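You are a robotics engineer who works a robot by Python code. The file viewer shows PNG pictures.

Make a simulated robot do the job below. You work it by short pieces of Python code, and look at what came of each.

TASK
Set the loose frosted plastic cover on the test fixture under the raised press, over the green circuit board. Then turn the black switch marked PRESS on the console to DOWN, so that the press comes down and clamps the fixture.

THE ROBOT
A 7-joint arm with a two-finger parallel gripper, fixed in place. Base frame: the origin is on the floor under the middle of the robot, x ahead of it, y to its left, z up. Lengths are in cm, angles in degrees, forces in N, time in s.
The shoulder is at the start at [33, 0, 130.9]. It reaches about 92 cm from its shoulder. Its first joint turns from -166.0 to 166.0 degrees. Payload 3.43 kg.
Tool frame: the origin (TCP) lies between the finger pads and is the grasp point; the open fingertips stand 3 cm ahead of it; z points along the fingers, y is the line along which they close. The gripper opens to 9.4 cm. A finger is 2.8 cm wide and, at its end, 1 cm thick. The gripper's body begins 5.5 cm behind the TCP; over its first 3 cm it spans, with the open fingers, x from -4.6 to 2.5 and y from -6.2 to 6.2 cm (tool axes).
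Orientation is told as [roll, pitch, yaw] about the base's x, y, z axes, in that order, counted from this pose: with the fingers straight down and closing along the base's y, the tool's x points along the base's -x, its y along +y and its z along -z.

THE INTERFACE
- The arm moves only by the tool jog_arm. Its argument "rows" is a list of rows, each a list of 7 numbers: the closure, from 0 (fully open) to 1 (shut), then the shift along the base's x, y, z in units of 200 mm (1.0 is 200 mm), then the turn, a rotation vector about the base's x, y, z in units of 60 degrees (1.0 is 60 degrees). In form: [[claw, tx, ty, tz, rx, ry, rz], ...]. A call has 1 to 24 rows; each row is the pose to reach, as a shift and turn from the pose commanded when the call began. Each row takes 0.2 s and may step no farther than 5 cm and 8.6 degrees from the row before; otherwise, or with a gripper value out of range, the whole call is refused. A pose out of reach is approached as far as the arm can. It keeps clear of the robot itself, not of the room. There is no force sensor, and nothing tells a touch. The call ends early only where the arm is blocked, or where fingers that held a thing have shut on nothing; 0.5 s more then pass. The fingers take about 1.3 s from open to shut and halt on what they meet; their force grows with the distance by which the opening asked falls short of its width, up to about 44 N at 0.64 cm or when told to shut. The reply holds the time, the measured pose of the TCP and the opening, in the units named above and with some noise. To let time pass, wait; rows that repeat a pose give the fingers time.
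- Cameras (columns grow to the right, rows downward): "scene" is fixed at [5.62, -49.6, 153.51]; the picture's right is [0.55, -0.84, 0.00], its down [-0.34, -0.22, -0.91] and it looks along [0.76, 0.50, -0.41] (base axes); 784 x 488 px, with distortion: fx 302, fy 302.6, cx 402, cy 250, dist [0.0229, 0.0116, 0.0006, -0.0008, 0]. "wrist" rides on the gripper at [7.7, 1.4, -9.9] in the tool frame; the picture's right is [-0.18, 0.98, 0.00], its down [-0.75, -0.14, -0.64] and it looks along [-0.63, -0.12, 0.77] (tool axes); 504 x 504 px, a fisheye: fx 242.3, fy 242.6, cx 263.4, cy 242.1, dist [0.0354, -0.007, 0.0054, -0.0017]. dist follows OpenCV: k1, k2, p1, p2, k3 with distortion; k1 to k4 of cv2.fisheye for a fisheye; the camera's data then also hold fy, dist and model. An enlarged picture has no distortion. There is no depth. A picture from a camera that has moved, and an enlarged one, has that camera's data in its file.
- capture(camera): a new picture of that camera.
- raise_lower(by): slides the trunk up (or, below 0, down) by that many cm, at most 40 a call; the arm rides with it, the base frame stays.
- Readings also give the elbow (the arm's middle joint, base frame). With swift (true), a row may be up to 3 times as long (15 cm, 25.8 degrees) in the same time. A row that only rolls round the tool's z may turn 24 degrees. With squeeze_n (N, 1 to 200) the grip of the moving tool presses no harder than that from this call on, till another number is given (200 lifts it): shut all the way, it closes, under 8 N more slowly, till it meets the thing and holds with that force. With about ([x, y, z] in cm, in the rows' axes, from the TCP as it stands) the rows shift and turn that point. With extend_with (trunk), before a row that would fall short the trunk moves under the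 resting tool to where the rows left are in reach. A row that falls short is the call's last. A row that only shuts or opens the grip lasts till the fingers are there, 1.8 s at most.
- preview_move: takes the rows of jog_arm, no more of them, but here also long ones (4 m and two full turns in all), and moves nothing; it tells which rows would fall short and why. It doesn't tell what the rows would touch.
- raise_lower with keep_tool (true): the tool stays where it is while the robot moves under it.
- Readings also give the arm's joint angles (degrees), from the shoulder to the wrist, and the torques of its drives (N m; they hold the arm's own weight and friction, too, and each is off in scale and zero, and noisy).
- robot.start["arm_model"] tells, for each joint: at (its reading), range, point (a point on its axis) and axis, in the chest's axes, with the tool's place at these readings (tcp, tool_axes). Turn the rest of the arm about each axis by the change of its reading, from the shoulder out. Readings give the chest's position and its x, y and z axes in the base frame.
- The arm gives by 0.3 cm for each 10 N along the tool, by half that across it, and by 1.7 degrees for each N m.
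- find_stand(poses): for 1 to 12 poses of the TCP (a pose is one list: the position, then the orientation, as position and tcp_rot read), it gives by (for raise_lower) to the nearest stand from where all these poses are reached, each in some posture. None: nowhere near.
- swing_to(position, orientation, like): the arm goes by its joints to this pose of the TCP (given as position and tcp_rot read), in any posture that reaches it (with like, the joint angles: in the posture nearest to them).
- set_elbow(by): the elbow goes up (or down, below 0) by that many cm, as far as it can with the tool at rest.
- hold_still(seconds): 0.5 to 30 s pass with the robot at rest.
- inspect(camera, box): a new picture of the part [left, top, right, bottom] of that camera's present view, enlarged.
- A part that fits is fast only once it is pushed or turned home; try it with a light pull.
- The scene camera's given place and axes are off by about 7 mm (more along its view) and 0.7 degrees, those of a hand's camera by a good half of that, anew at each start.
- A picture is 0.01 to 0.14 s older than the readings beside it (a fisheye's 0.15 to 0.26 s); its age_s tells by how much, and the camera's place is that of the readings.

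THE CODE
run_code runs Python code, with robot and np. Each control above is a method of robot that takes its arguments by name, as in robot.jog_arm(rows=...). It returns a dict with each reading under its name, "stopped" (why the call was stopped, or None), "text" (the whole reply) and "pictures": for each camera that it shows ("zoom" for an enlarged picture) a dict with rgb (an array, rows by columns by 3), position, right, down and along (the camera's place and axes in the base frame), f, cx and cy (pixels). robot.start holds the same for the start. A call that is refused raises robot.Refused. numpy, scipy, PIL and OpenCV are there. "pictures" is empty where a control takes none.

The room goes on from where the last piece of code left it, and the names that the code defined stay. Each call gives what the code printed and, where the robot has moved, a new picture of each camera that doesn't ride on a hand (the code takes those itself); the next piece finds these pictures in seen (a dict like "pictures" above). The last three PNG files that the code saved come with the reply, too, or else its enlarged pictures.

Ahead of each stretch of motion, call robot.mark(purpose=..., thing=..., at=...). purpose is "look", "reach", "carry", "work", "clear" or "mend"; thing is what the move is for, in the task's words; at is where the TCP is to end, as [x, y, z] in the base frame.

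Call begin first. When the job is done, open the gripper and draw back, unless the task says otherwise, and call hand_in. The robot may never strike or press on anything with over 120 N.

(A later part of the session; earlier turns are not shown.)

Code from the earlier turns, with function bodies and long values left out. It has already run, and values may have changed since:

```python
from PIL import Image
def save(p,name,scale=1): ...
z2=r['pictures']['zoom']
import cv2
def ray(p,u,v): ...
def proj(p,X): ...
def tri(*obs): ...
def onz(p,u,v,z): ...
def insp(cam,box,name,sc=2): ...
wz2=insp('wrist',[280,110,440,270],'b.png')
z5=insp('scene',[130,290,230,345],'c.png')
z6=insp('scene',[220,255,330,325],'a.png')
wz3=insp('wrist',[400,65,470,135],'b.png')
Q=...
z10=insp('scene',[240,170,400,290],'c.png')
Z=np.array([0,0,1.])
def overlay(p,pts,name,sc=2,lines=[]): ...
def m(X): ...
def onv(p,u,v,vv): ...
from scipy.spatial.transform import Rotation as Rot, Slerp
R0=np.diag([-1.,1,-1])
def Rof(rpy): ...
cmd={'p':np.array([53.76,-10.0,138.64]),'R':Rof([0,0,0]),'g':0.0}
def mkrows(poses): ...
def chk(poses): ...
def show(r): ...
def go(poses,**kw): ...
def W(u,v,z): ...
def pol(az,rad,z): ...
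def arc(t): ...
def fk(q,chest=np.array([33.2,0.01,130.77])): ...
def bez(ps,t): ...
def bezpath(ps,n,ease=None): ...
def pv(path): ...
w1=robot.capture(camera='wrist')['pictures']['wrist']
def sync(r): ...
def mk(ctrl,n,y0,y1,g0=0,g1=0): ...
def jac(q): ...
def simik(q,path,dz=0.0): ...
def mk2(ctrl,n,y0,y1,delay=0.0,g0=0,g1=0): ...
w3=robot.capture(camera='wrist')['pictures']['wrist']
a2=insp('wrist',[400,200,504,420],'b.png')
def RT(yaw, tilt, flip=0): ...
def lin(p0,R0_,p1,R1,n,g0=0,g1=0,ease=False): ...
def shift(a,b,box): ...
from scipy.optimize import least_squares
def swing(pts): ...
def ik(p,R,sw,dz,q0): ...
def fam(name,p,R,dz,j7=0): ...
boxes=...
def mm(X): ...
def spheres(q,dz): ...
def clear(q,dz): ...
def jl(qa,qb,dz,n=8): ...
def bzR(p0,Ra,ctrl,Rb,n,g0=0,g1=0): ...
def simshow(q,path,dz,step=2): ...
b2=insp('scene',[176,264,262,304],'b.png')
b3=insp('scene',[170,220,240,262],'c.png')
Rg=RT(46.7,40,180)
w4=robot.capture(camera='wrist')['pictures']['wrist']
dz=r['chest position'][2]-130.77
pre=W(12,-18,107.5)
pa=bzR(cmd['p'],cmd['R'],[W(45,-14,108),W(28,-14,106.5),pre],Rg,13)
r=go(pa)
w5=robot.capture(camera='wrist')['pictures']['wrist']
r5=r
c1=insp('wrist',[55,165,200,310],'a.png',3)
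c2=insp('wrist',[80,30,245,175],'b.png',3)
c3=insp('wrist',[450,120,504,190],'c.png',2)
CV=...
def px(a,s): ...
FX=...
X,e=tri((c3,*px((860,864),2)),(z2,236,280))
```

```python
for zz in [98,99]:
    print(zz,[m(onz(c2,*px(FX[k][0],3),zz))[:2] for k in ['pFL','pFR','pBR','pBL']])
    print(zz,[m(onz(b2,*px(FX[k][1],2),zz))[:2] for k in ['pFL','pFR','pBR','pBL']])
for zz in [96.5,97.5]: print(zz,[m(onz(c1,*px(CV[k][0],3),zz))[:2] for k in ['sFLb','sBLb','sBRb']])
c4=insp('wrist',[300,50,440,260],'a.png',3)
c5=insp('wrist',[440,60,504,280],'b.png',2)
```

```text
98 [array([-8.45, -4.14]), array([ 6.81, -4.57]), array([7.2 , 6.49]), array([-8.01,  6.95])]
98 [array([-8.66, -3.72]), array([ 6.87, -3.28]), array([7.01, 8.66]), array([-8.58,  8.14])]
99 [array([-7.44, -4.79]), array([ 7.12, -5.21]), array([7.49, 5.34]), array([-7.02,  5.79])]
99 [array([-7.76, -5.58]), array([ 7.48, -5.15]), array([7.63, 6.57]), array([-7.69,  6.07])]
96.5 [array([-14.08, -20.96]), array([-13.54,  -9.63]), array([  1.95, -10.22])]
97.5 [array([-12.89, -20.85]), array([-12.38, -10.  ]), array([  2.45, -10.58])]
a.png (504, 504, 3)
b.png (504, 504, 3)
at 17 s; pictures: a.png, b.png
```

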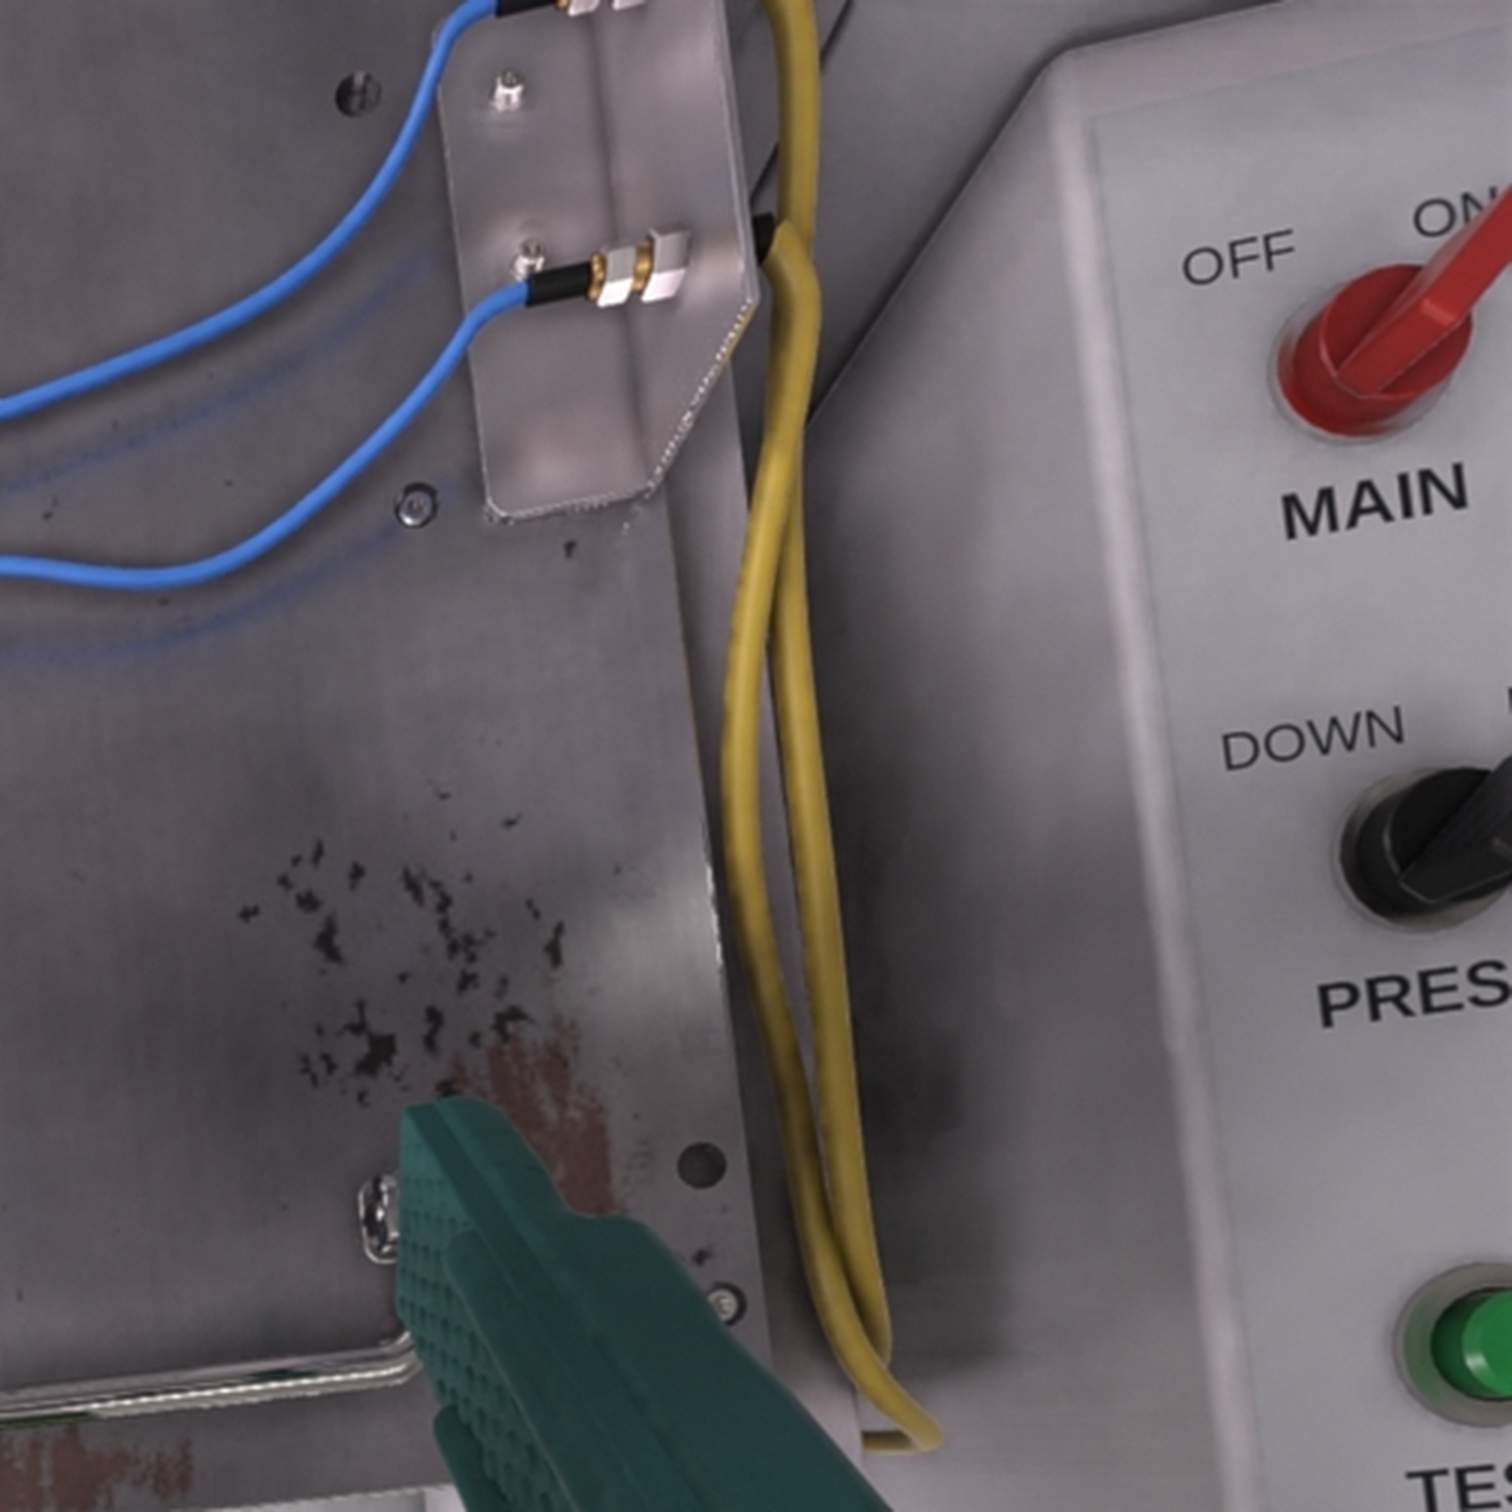

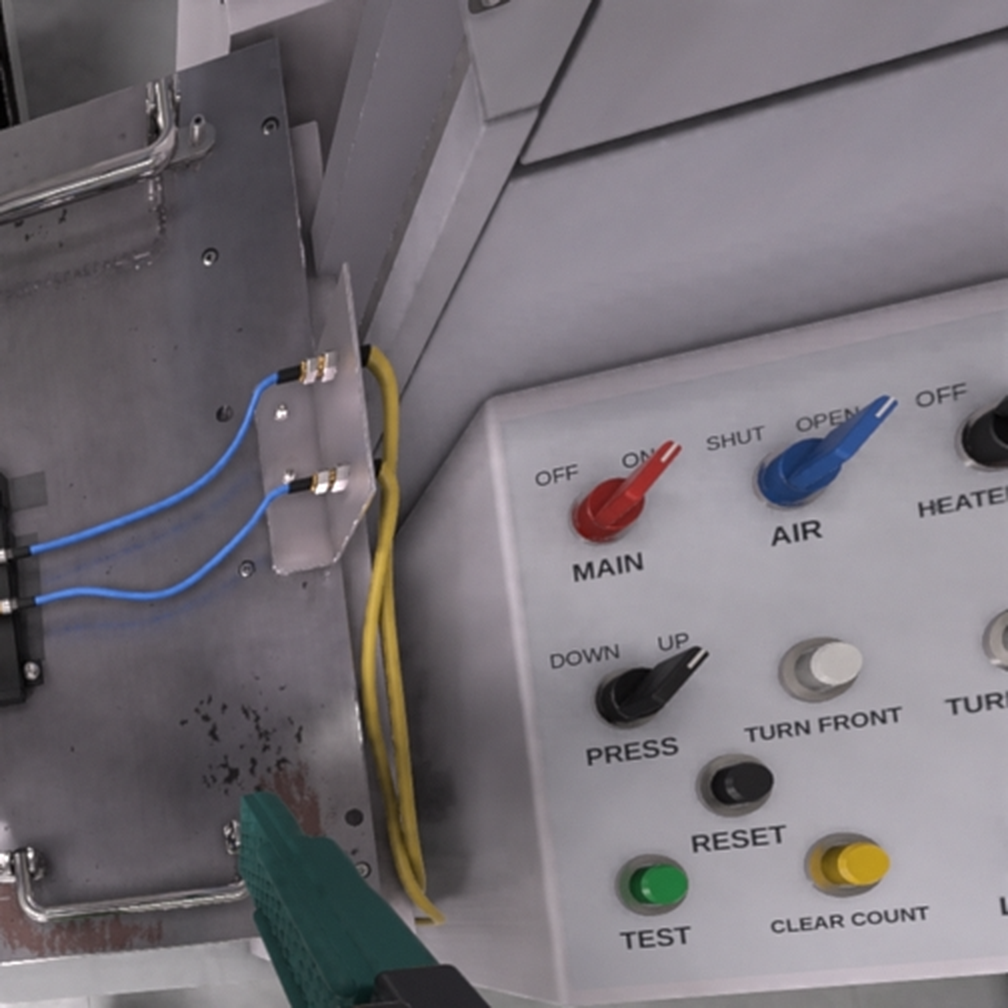

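```python
OBS=[]  # (name, pic, group, u, v, sigma px)
def add(pic,grp,sc,d,sig=0.8):
    for k,a in d.items(): OBS.append((k,pic,grp,*px(a,sc),sig))
add(z2,'S',1,{'TEST':(169,335),'CLEAR':(314,313),'LOWER':(455,293),'RAISE':(590,274),'RESET':(236,280),'TFRONT':(294,227),'TREAR':(424,209),'Pmark':(170,214.5),'Mmark':(163,141)},1.2)
add(wz2,0,2,{'TEST':(449,335),'CLEAR':(306,487),'LOWER':(185,616),'RAISE':(81,726),'RESET':(440,469),'Pmark':(600,492),'Mmark':(718,600)},1)
add(c5,5,2,{'TEST':(664,884),'CLEAR':(863,862),'RESET':(748,779),'TFRONT':(836,662),'dot':(73,749),'Pmark':(696,657),'Mmark':(668,451)},1)
add(w4,4,2,{'RAISE':(823,220),'LOWER':(823,395),'TREAR':(646,383),'TFRONT':(647,521)})
add(w3,3,2,{'TEST':(794,365),'LOWER':(536,414),'RAISE':(411,443),'TREAR':(566,526),'TFRONT':(679,503)})
add(w1,1,2,{'CLEAR':(635,396),'LOWER':(561,435),'RAISE':(492,471)})
add(z6,'S',2,{k:v[0] for k,v in Q.items()}); add(wz3,0,2,{k:v[1] for k,v in Q.items()},1.2)
add(c4,5,3,{'screw':(724,1304),'h1':(701,1165),'screw2':(416,505)})
add(a2,3,2,{'scrFR':(815,103),'screw2':(597,158),'h1':(632,24)})
add(c1,5,3,{k:v[0] for k,v in CV.items() if k!='winBR'},1.2); add(z5,'S',2,{k:v[1] for k,v in CV.items() if k!='winBR'},2)
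add(c2,5,3,{k:v[0] for k,v in FX.items()}); add(b2,'S',2,{k:v[1] for k,v in FX.items()},1.2)
PL=[['TEST','CLEAR','LOWER','RAISE','RESET','TFRONT','TREAR'],['screw','h1','h2','screw2','dot','dotA'],['pFL','pFR','pBR','pBL'],['scrFR','scrBR','scrBL','scrFL'],['gL','gR'],['Pmark','Mmark']]
def axes(p):
    A=np.array([p['right'],p['down'],p['along']]).T;u_,_,v_=np.linalg.svd(A);return u_@v_
def corr(p,e,e2=None):
    A=axes(p);o=p['position']+A@e[:3];A=A@Rot.from_rotvec(np.radians(e[3:6])).as_matrix()
    if e2 is not None: o=o+e2[:3];A=Rot.from_rotvec(np.radians(e2[3:6])).as_matrix()@A
    q=dict(p);q['position']=o;q['right'],q['down'],q['along']=A.T;return q
def bundle(verbose=True):
    global ES,EW,EP,PT
    from collections import Counter
    cnt={}
    for o in OBS: cnt.setdefault(o[0],set()).add(o[2])
    obs=[o for o in OBS if len(cnt[o[0]])>1]
    names=sorted({o[0] for o in obs});grps=sorted({o[2] for o in obs if o[2]!='S'})
    X0=np.array([tri(*[(o[1],o[3],o[4]) for o in obs if o[0]==n])[0] for n in names])
    ni=np.array([names.index(o[0]) for o in obs]);gi=np.array([-1 if o[2]=='S' else grps.index(o[2]) for o in obs])
    A=np.array([axes(o[1]) for o in obs]);O=np.array([o[1]['position'] for o in obs])
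    D=np.array([a.T@ray(o[1],o[3],o[4])[1] for a,o in zip(A,obs)])
    sg=np.array([o[5]*np.linalg.norm(ray(o[1],o[3]+.7,o[4]+.7)[1]-ray(o[1],o[3],o[4])[1]) for o in obs]);sg=np.maximum(sg,3e-4)
    ng=len(grps)
    def f(x):
        es,ew=x[:6],x[6:12];ep=np.vstack([x[12:12+6*ng].reshape(-1,6),np.zeros(6)]);X=x[12+6*ng:].reshape(-1,3)
        e=np.where((gi<0)[:,None],es,ew);e2=ep[gi]
        o=O+np.einsum('nij,nj->ni',A,e[:,:3])+e2[:,:3]
        d=Rot.from_rotvec(np.radians(e2[:,3:])).apply(np.einsum('nij,nj->ni',A,Rot.from_rotvec(np.radians(e[:,3:])).apply(D)))
        t=X[ni]-o;t/=np.linalg.norm(t,axis=1)[:,None]
        res=[((t-d)/sg[:,None]).ravel(),es/[.6,.6,1.2,.6,.6,.6],ew/.35,(ep[:-1]/[.1,.1,.1,.15,.15,.15]).ravel()]
        for g in PL:
            zz=X[[names.index(n) for n in g if n in names],2];res.append((zz-zz.mean())/0.03)
        return np.concatenate(res)
    s=least_squares(f,np.r_[np.zeros(12+6*ng),X0.ravel()],loss='soft_l1',f_scale=2);x=s.x
    ES,EW=x[:6],x[6:12];EP=dict(zip(grps,x[12:12+6*ng].reshape(-1,6)));PT=dict(zip(names,x[12+6*ng:].reshape(-1,3)))
    rr=np.linalg.norm(f(x)[:3*len(obs)].reshape(-1,3),axis=1)
    sd=np.sqrt(np.diag(np.linalg.inv(s.jac.T@s.jac)))
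    print('ES',ES.round(2),'EW',EW.round(2),'sd',sd[6:12].round(2),'rms',np.sqrt((rr**2).mean()).round(2));print({k:v.round(2).tolist() for k,v in EP.items()})
    print([(o[0],o[2],round(a,1)) for o,a in zip(obs,rr) if a>2.2])
    if verbose:
        for n in names: print(n,m(PT[n]),end='; ')
bundle()
```

```text
ES [ 0.09  0.48  0.18 -1.1   0.05  1.4 ] EW [ 0.15 -0.05  0.25  0.45 -0.08 -0.29] sd [0.13 0.15 0.29 0.15 0.13 0.21] rms 0.44
{0: [-0.01, -0.08, 0.01, -0.09, 0.03, -0.02], 1: [0.03, -0.03, 0.02, -0.04, -0.07, -0.04], 3: [-0.07, 0.13, -0.02, 0.02, 0.03, 0.27], 4: [0.04, 0.01, 0.01, 0.02, -0.03, -0.05], 5: [0.02, -0.01, -0.0, 0.01, -0.05, -0.14]}
[]
BLb [-15.81  -8.16  95.77]; BLt [-14.81  -9.24  97.79]; BRb [ 3.38 -8.85 95.52]; BRt [ 2.3  -9.82 97.63]; CLEAR [ 50.37 -21.09  93.13]; FLb [-16.45 -21.97  95.77]; FLt [-15.15 -20.97  97.86]; FRb [  2.93 -22.67  95.58]; LOWER [ 59.39 -21.39  93.13]; Mmark [42.69  0.81 94.98]; Pmark [42.4  -9.67 94.98]; RAISE [ 68.34 -21.67  93.13]; RESET [ 46.01 -16.    93.13]; TEST [ 41.37 -20.88  93.13]; TFRONT [ 50.62 -10.67  93.13]; TREAR [ 59.66 -10.85  93.13]; bBR [ 7.    7.73 96.37]; bFL [-9.27 -3.38 96.4 ]; bFR [ 6.63 -3.81 96.32]; barBR [ 5.9  -2.38 97.62]; barFR [ 5.89 -4.08 97.63]; baseBR [ 8.8   8.79 96.22]; baseFLt [-11.18  -4.32  96.1 ]; canBR [ 7.16  6.61 97.09]; canFL [ 4.53  2.93 97.09]; chipdot [-0.54  1.04 97.3 ]; corner [ 25.89 -20.89  95.44]; dot [10.77 -8.56 95.48]; dotA [ -7.56 -12.8   95.48]; gL [-4.8   2.11 97.75]; gR [ 2.6   1.88 97.74]; gRb [ 2.6   1.89 96.53]; h1 [ 25.24 -14.97  95.49]; h2 [ 21.33 -18.08  95.48]; hscrew [ 21.33 -15.16  96.25]; hscrewL [ -8.45 -14.41  96.26]; pBL [-8.84  8.25 97.03]; pBR [ 7.04  7.77 97.03]; pFL [-9.18 -3.39 97.04]; pFR [ 6.67 -3.83 97.03]; rjBR [-8.93  0.63 98.07]; sBLb [-14.25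  -9.15  95.6 ]; sBLt [-14.12  -9.23  96.72]; sBRb [ 1.66 -9.71 95.48]; sBRt [ 1.7  -9.79 96.53]; sFLb [-14.59 -20.82  95.68]; sFLt [-14.54 -20.76  96.71]; scrBL [-7.58  9.99 96.08]; scrBR [ 5.9   9.55 96.08]; scrFL [-11.6   -3.17  96.08]; scrFR [ 9.1  -3.84 96.08]; screw [ 25.24 -17.83  95.48]; screw2 [21.72 -0.57 95.47]; sma1 [ 7.01 -0.53 96.82]; sma2 [ 7.12  2.4  96.67];
at 17 s; pictures: none, as the robot has not moved
```

```python
C1=corr(c1,EW,EP[5]);C2=corr(c2,EW,EP[5]);Z5=corr(z5,ES)
for n,a in {'winBR':(1018,565),'winR':(1039,785),'winBL':(405,627),'winFL':(445,1045),'winF':(900,1002),'winBLlow':(430,645),'x':(1024,540)}.items(): print(n,m(onz(C1,*px(a,3),97.7)))
for n,a in {'winBR':(1150,245),'winFR':(1037,432),'winBL':(598,316),'FRt':(1196,493)}.items(): print('s',n,m(onz(Z5,*px(a,2),97.7)))
print('press',m(tri((C2,*px((265,28),3)),(corr(b3,ES),*px((1120,686),2)))[0]))
B3=corr(b3,ES)
for vv in [-1,-2,-3]: print(vv,'latch',onv(B3,770/2,660/2,vv),'hose',onv(B3,750/2,430/2,vv))
# fingertips in the tool frame
Rt=Rof(r5['tcp_rot']).as_matrix()@R0; 
for nm,pic in [('raw',w5),('cor',corr(w5,EW))]:
  for a,yy in [((357,415),-4.7),((387,482),-4.7),((684,359),4.7),((682,440),4.7)]:
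    o,d=ray(pic,*px(a,2));o=Rt.T@(o-r5['position']);d=Rt.T@d;print(nm,(o+d*(yy-o[1])/d[1]).round(2),o.round(2))
for pic,a,yy in [(c1,(1347,546),-4.7),(c1,(1469,797),-4.7),(c4,(404,1108),4.7),(c4,(396,1310),4.7)]:
    o,d=ray(corr(pic,EW),*px(a,3));o=Rt.T@(o-r5['position']);d=Rt.T@d;print((o+d*(yy-o[1])/d[1]).round(2))
c6=insp('wrist',[125,160,200,235],'a.png',3)
c7=insp('wrist',[40,0,130,70],'b.png',2)
```

```text
winBR [ -1.58 -12.81  97.7 ]
winR [ -1.7  -15.91  97.7 ]
winBL [-11.31 -12.17  97.7 ]
winFL [-11.53 -18.34  97.7 ]
winF [ -4.24 -18.66  97.7 ]
winBLlow [-10.93 -12.5   97.7 ]
x [ -1.43 -12.48  97.7 ]
s winBR [ -1.62 -12.34  97.7 ]
s winFR [ -1.7  -18.55  97.7 ]
s winBL [-11.34 -12.02  97.7 ]
s FRt [  1.79 -21.42  97.7 ]
press [  3.11  -0.56 110.36]
-1 latch [ -1.12  -1.   111.56] hose [ -0.43  -1.   115.09]
-2 latch [ -0.72  -2.   111.95] hose [-4.0000e-02 -2.0000e+00  1.1545e+02]
-3 latch [ -0.33  -3.   112.34] hose [  0.35  -3.   115.81]
raw [ 1.79 -4.7   1.52] [ 7.78  1.37 -9.93]
raw [-0.72 -4.7   1.51] [ 7.78  1.37 -9.93]
raw [1.42 4.7  2.3 ] [ 7.78  1.37 -9.93]
raw [-1.61  4.7   2.57] [ 7.78  1.37 -9.93]
cor [ 1.61 -4.7   1.99] [ 7.63  1.5  -9.71]
cor [-0.96 -4.7   2.01] [ 7.63  1.5  -9.71]
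cor [1.6  4.7  2.17] [ 7.63  1.5  -9.71]
cor [-1.31  4.7   2.42] [ 7.63  1.5  -9.71]
[ 1.61 -4.7   2.07]
[-1.07 -4.7   2.09]
[1.56 4.7  2.18]
[-1.25  4.7   2.24]
a.png (504, 504, 3)
b.png (504, 504, 3)
at 17 s; pictures: a.png, b.png
```

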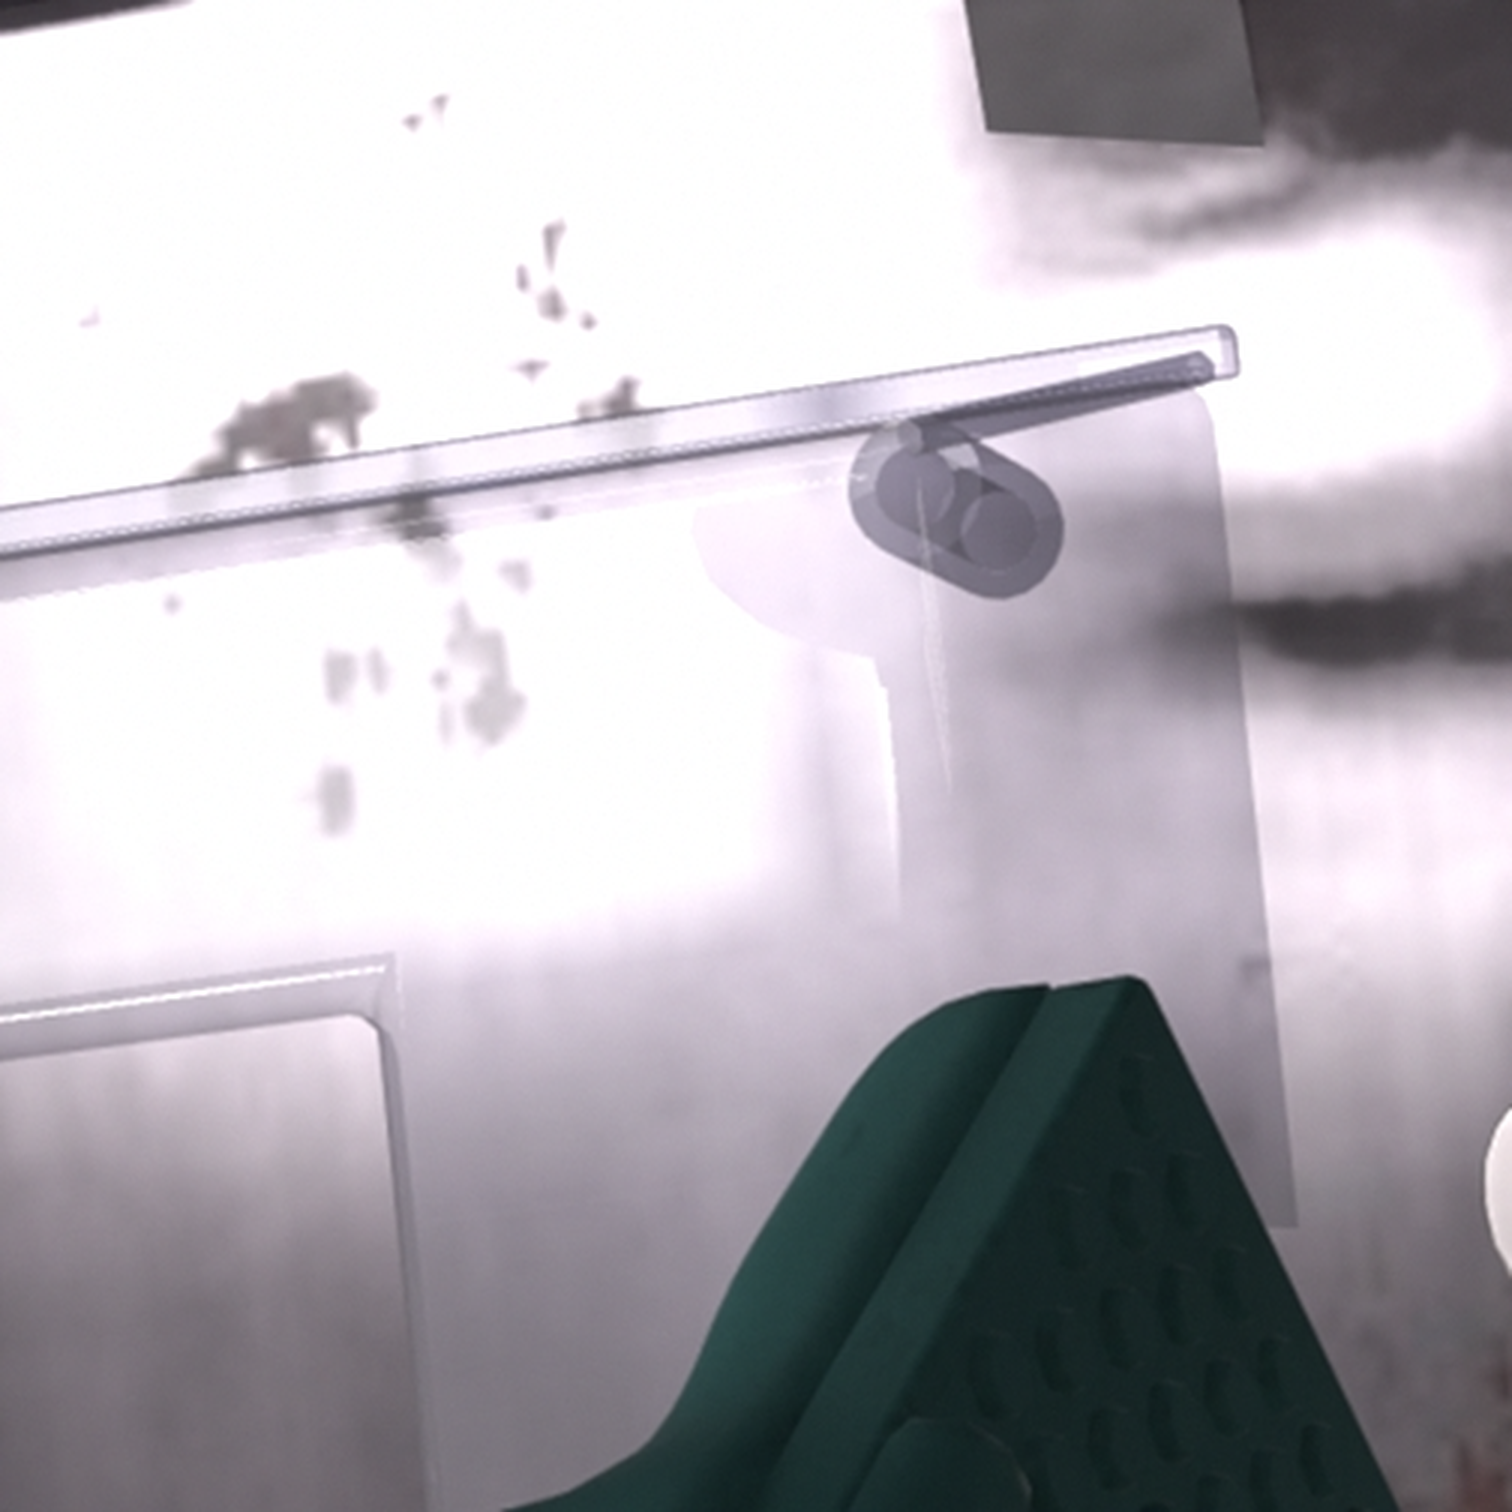

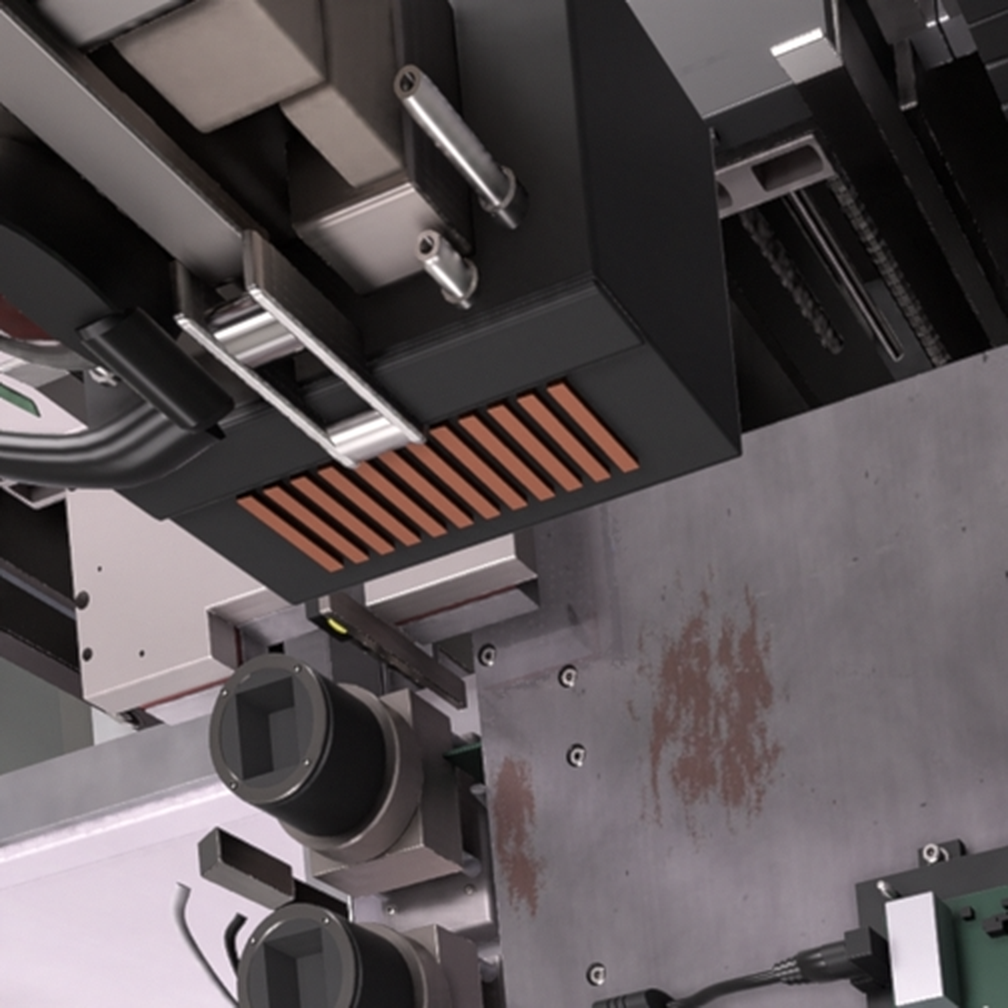

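```python
def enh(p,box,name,sc=5,lo_=2,hi_=98):
    x0,y0,x1,y1=box;im=p['rgb'][y0:y1,x0:x1].astype(float);a,b=np.percentile(im,[lo_,hi_]);im=np.clip((im-a)/(b-a),0,1)*255
    Image.fromarray(cv2.resize(im.astype(np.uint8),None,fx=sc,fy=sc,interpolation=cv2.INTER_CUBIC)).save(name)
enh(z5,(500,60,770,320),'a.png',5,3,80)
Z10=corr(z10,ES)
for a,yy in [((1292,265),-14.7),((992,215),-5.3),((1058,195),-5.3),((1383,241),-15.7)]:
    o,d=ray(Z10,*px(a,2));print((o+d*(yy-o[1])/d[1]-[53.76,-10,138.64]).round(2))
print(m(onz(corr(c6,EW,EP[5]),*px((1297,1226),3),95.5)),m(onz(corr(c6,EW,EP[5]),*px((1212,420),3),95.5)),m(onz(corr(c6,EW,EP[5]),*px((935,650),3),97.65)))
ims=[robot.inspect(camera='scene',box=[195,298,230,330])['pictures']['zoom'] for i in range(4)]
z12=dict(ims[0]);z12['rgb']=np.mean([i['rgb'] for i in ims],0).astype(np.uint8);enh(z12,(0,0,784,488),'b.png',2,3,85)
c8=insp('wrist',[160,230,215,300],'c.png',2)
```

```text
[-0.98 -4.7  -2.59]
[-1.35  4.7  -2.45]
[ 1.27  4.7  -2.52]
[ 1.53 -5.7  -2.48]
[  3.09 -14.61  95.5 ] [ 3.27 -9.29 95.5 ] [  2.27 -11.16  97.65]
c.png (504, 504, 3)
at 17 s; pictures: a.png, b.png, c.png
```

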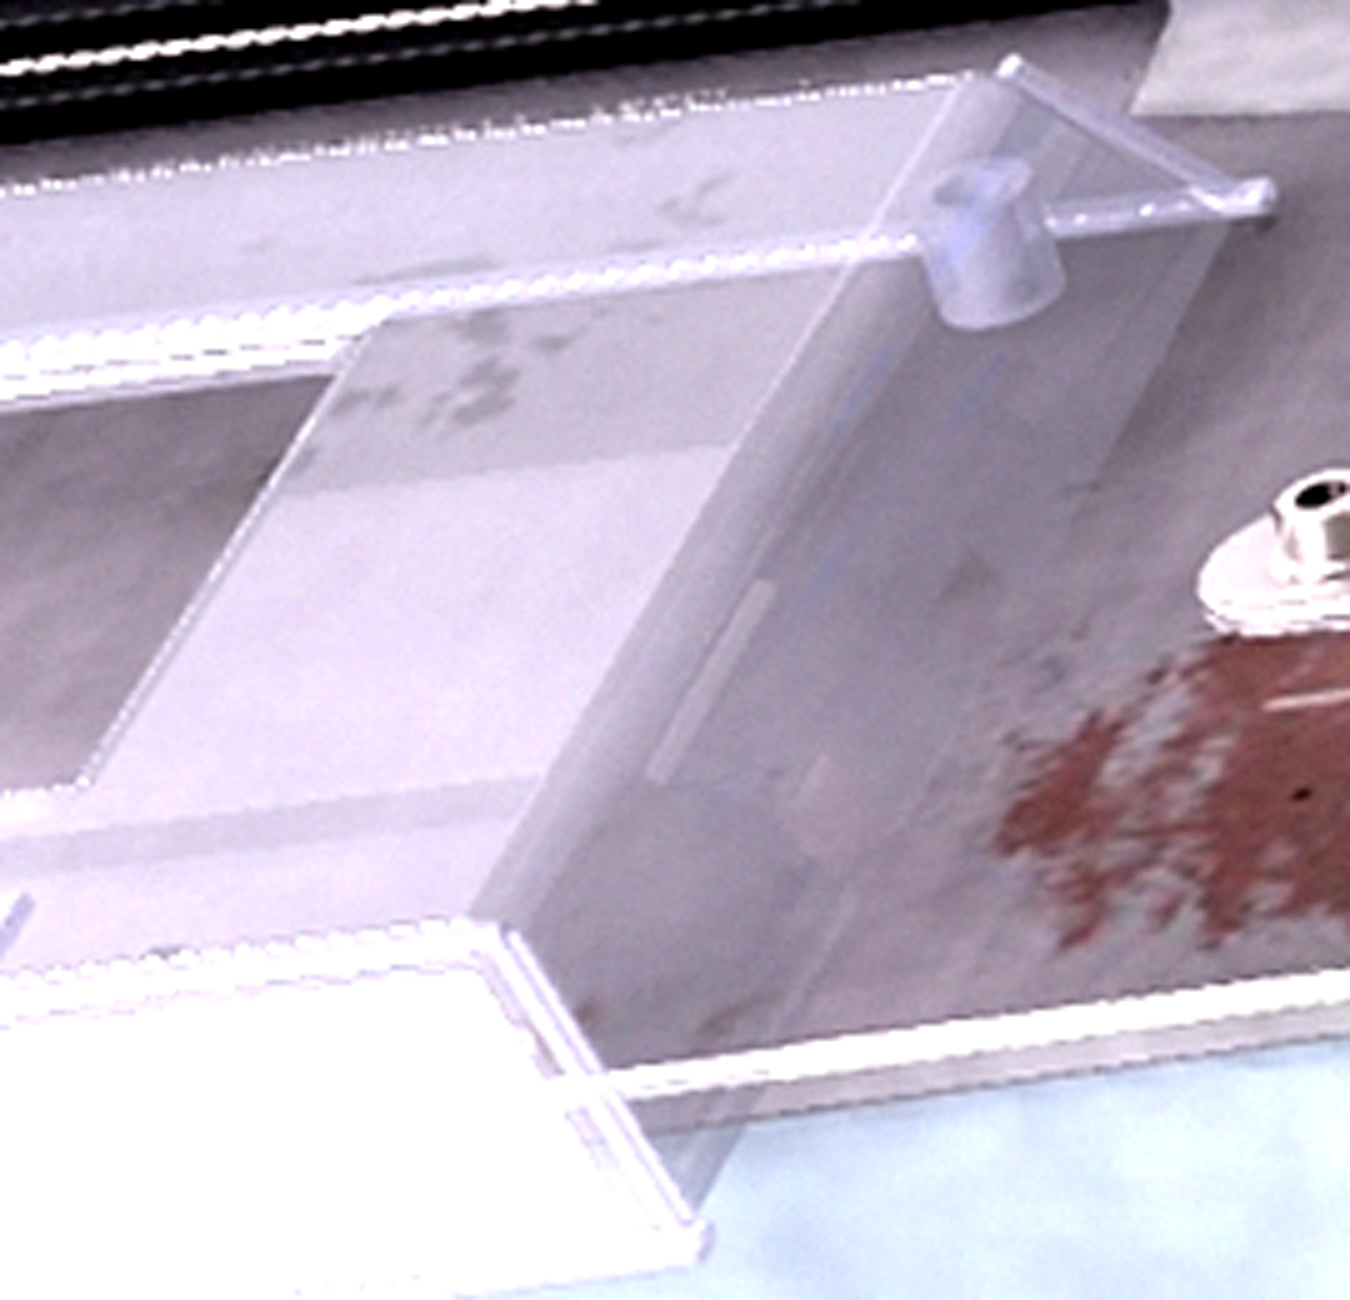

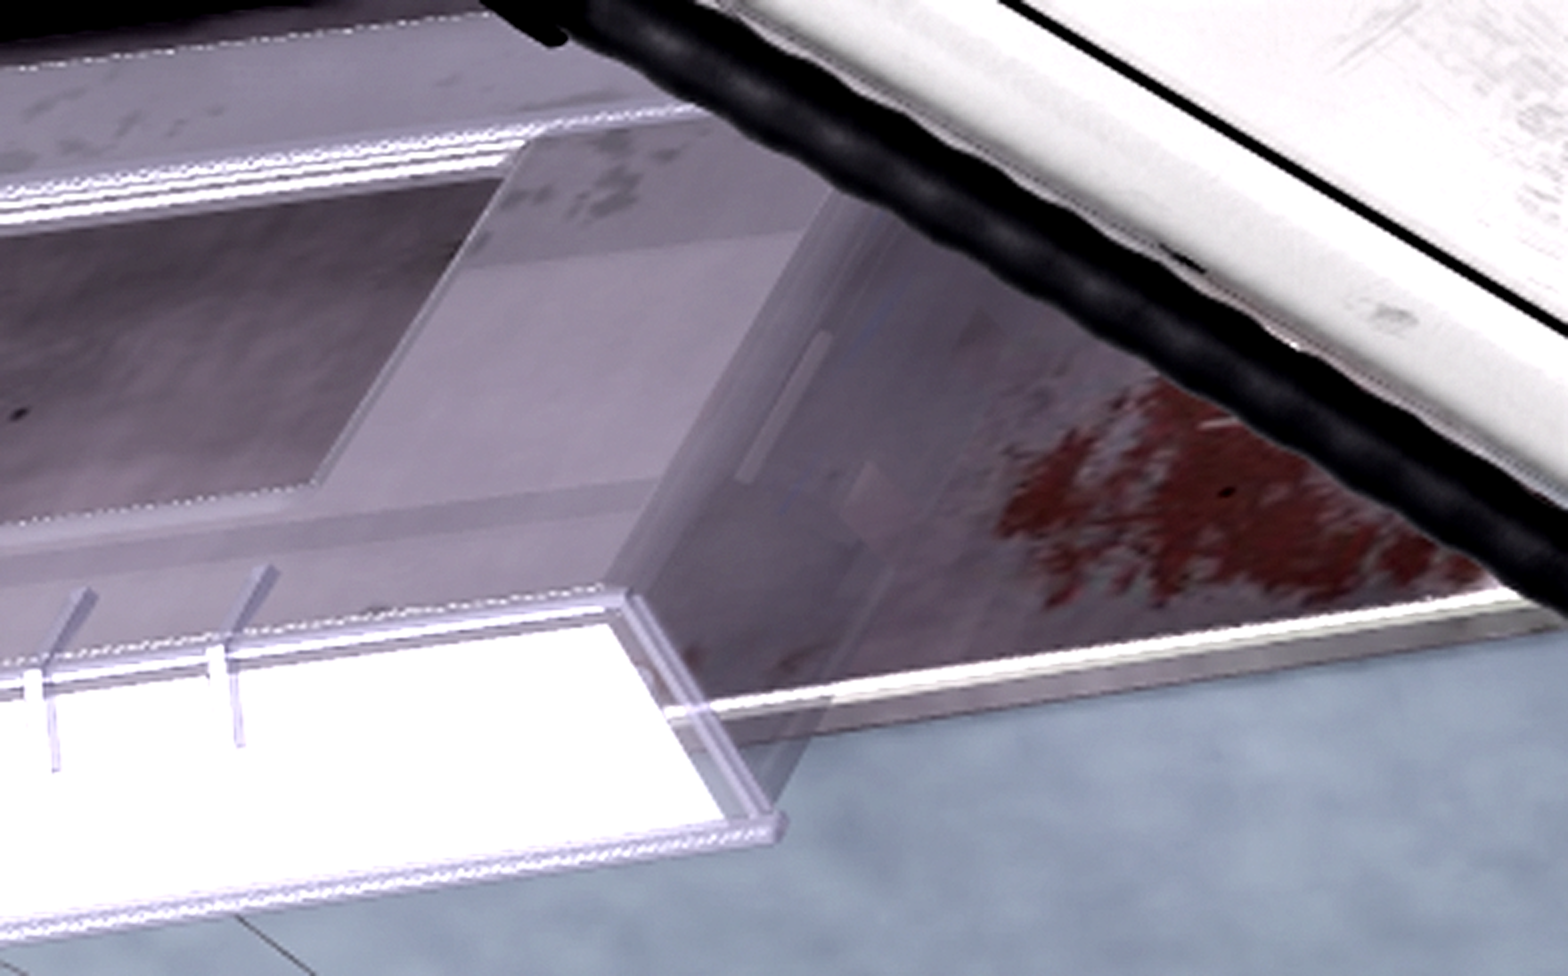

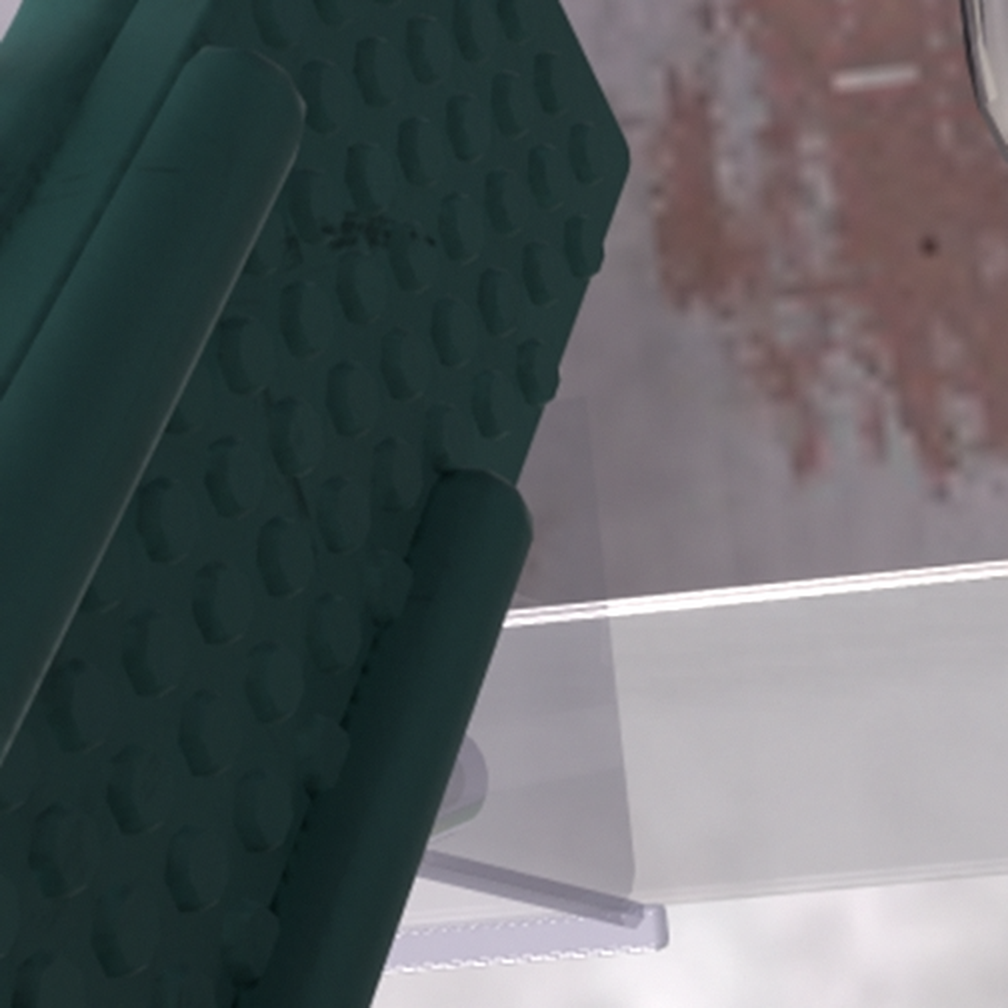

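```python
def dirs(yaw): a=np.radians(yaw); return np.array([np.sin(a),-np.cos(a),0]),np.array([np.cos(a),np.sin(a),0])
yawc=44.7; Uc,Vc=dirs(yawc); Cc=W(-6.5,-15.36,0)
G=Cc+6.8*Uc+(-0.9-1.11)*Vc+Z*99.35; Rg=RT(yawc,52,180)
hov=G+Z*2.8
boxes['plate']=([-40,-21.5,80],[31,30,97.7]);boxes['console']=([37,-27,80],[73,8,93.5]);boxes['knobs']=([40,-13,80],[70,5.5,97]);boxes['press']=([-5.5,-2.5,110],[3.2,5,130]);boxes['hood']=([-60,-14,127],[25,30,145]);boxes['tower']=([28,7,80],[74,60,170])
X,f=bezpath([cmd['p'],hov+Z*3+Uc*2,hov],6,ease=lambda f:0.4*f+0.6*(0.5-0.5*np.cos(np.pi*f)))
s=Slerp([0,1],Rot.concatenate([cmd['R'],Rg]));pa=[(x,s(min(t,1)),0.36*t) for x,t in zip(X,f)]
ex=[(G,Rg,.36),(G+Z*3.5,Rg,.36),(W(5.7,0,102.8),Rg,.36),(W(5.7,0,100),Rg,.36)]
simshow(r5['joint angles'],pa+ex,dz,1);print(pv(pa+ex))
robot.mark(purpose='reach',thing='frosted plastic cover',at=[float(a) for a in G])
r=go(pa); r6=r
w6=robot.capture(camera='wrist')['pictures']['wrist']; save(w6,'w.png',2)
d1=insp('wrist',[170,90,370,330],'a.png',3)
d2=insp('wrist',[130,0,420,110],'b.png',3)
```

```text
[-151.  -16.   46.  135.  -25. -101. -128.] T [ 11. -18. 107.] E [ 33. -48. 104.] W [ 11. -31. 123.] sw -15 (np.float64(5.0), 'cam', 'hood')
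     [-153.  -13.   46.  131.  -29.  -99. -126.] T [  8. -18. 107.] E [ 32. -48. 104.] W [  8. -32. 121.] sw -12 (np.float64(5.8), 'cam', 'hood')
     [-155.  -11.   45.  126.  -34.  -96. -124.] T [  6. -18. 106.] E [ 30. -48. 104.] W [  5. -33. 120.] sw -10 (np.float64(5.1), 'fing', 'plate')
     [-157.   -8.   45.  120.  -38.  -92. -122.] T [  3. -18. 104.] E [ 28. -49. 104.] W [  3. -33. 118.] sw -7 (np.float64(4.0), 'fing', 'plate')
     [-158.   -6.   45.  115.  -42.  -88. -119.] T [  1. -18. 103.] E [ 27. -49. 104.] W [  1. -33. 116.] sw -5 (np.float64(2.7), 'fing', 'plate')
     [-158.   -6.   45.  112.  -44.  -86. -116.] T [  0. -18. 102.] E [ 27. -49. 104.] W [ -0. -34. 115.] sw -5 (np.float64(1.7), 'fing', 'plate')
     [-159.   -8.   43.  108.  -43.  -84. -111.] T [  0. -18.  99.] E [ 28. -49. 104.] W [ -0. -34. 112.] sw -7 (np.float64(-1.1), 'fing', 'plate')
     [-158.   -5.   45.  113.  -44.  -87. -117.] T [  0. -18. 103.] E [ 26. -50. 104.] W [ -0. -34. 115.] sw -4 (np.float64(2.4), 'fing', 'plate')
     [-130.   20.   57.   97.  -40.  -60. -153.] T [  6.   0. 103.] E [ 13. -47. 107.] W [  5. -16. 115.] sw 22 (np.float64(1.2), 'cam', 'press')
     [-131.   18.   58.   93.  -40.  -56. -149.] T [  6.   0. 100.] E [ 14. -48. 106.] W [  5. -16. 113.] sw 21 (np.float64(-0.4), 'fing', 'plate')
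every row is in reach
{'stopped': None, 'time_s': 19.3, 'position': [37.31, 43.61, 102.09], 'tcp_rot': [0.3, 52.1, -135.1], 'width': 6.05, 'joint angles': [-141.5, -3.9, 29.6, 111.4, -45.4, -84.9, -117.9], 'joint torques': [0.86, 8.7, -1.16, 6.5, -1.82, 0.37, 0.25], 'elbow': [33.87, 1.93, 103.49], 'chest position': [33.0, -0.03, 140.76]}
a.png (504, 504, 3)
b.png (504, 504, 3)
at 19 s; pictures: scene, w.png, a.png, b.png
```

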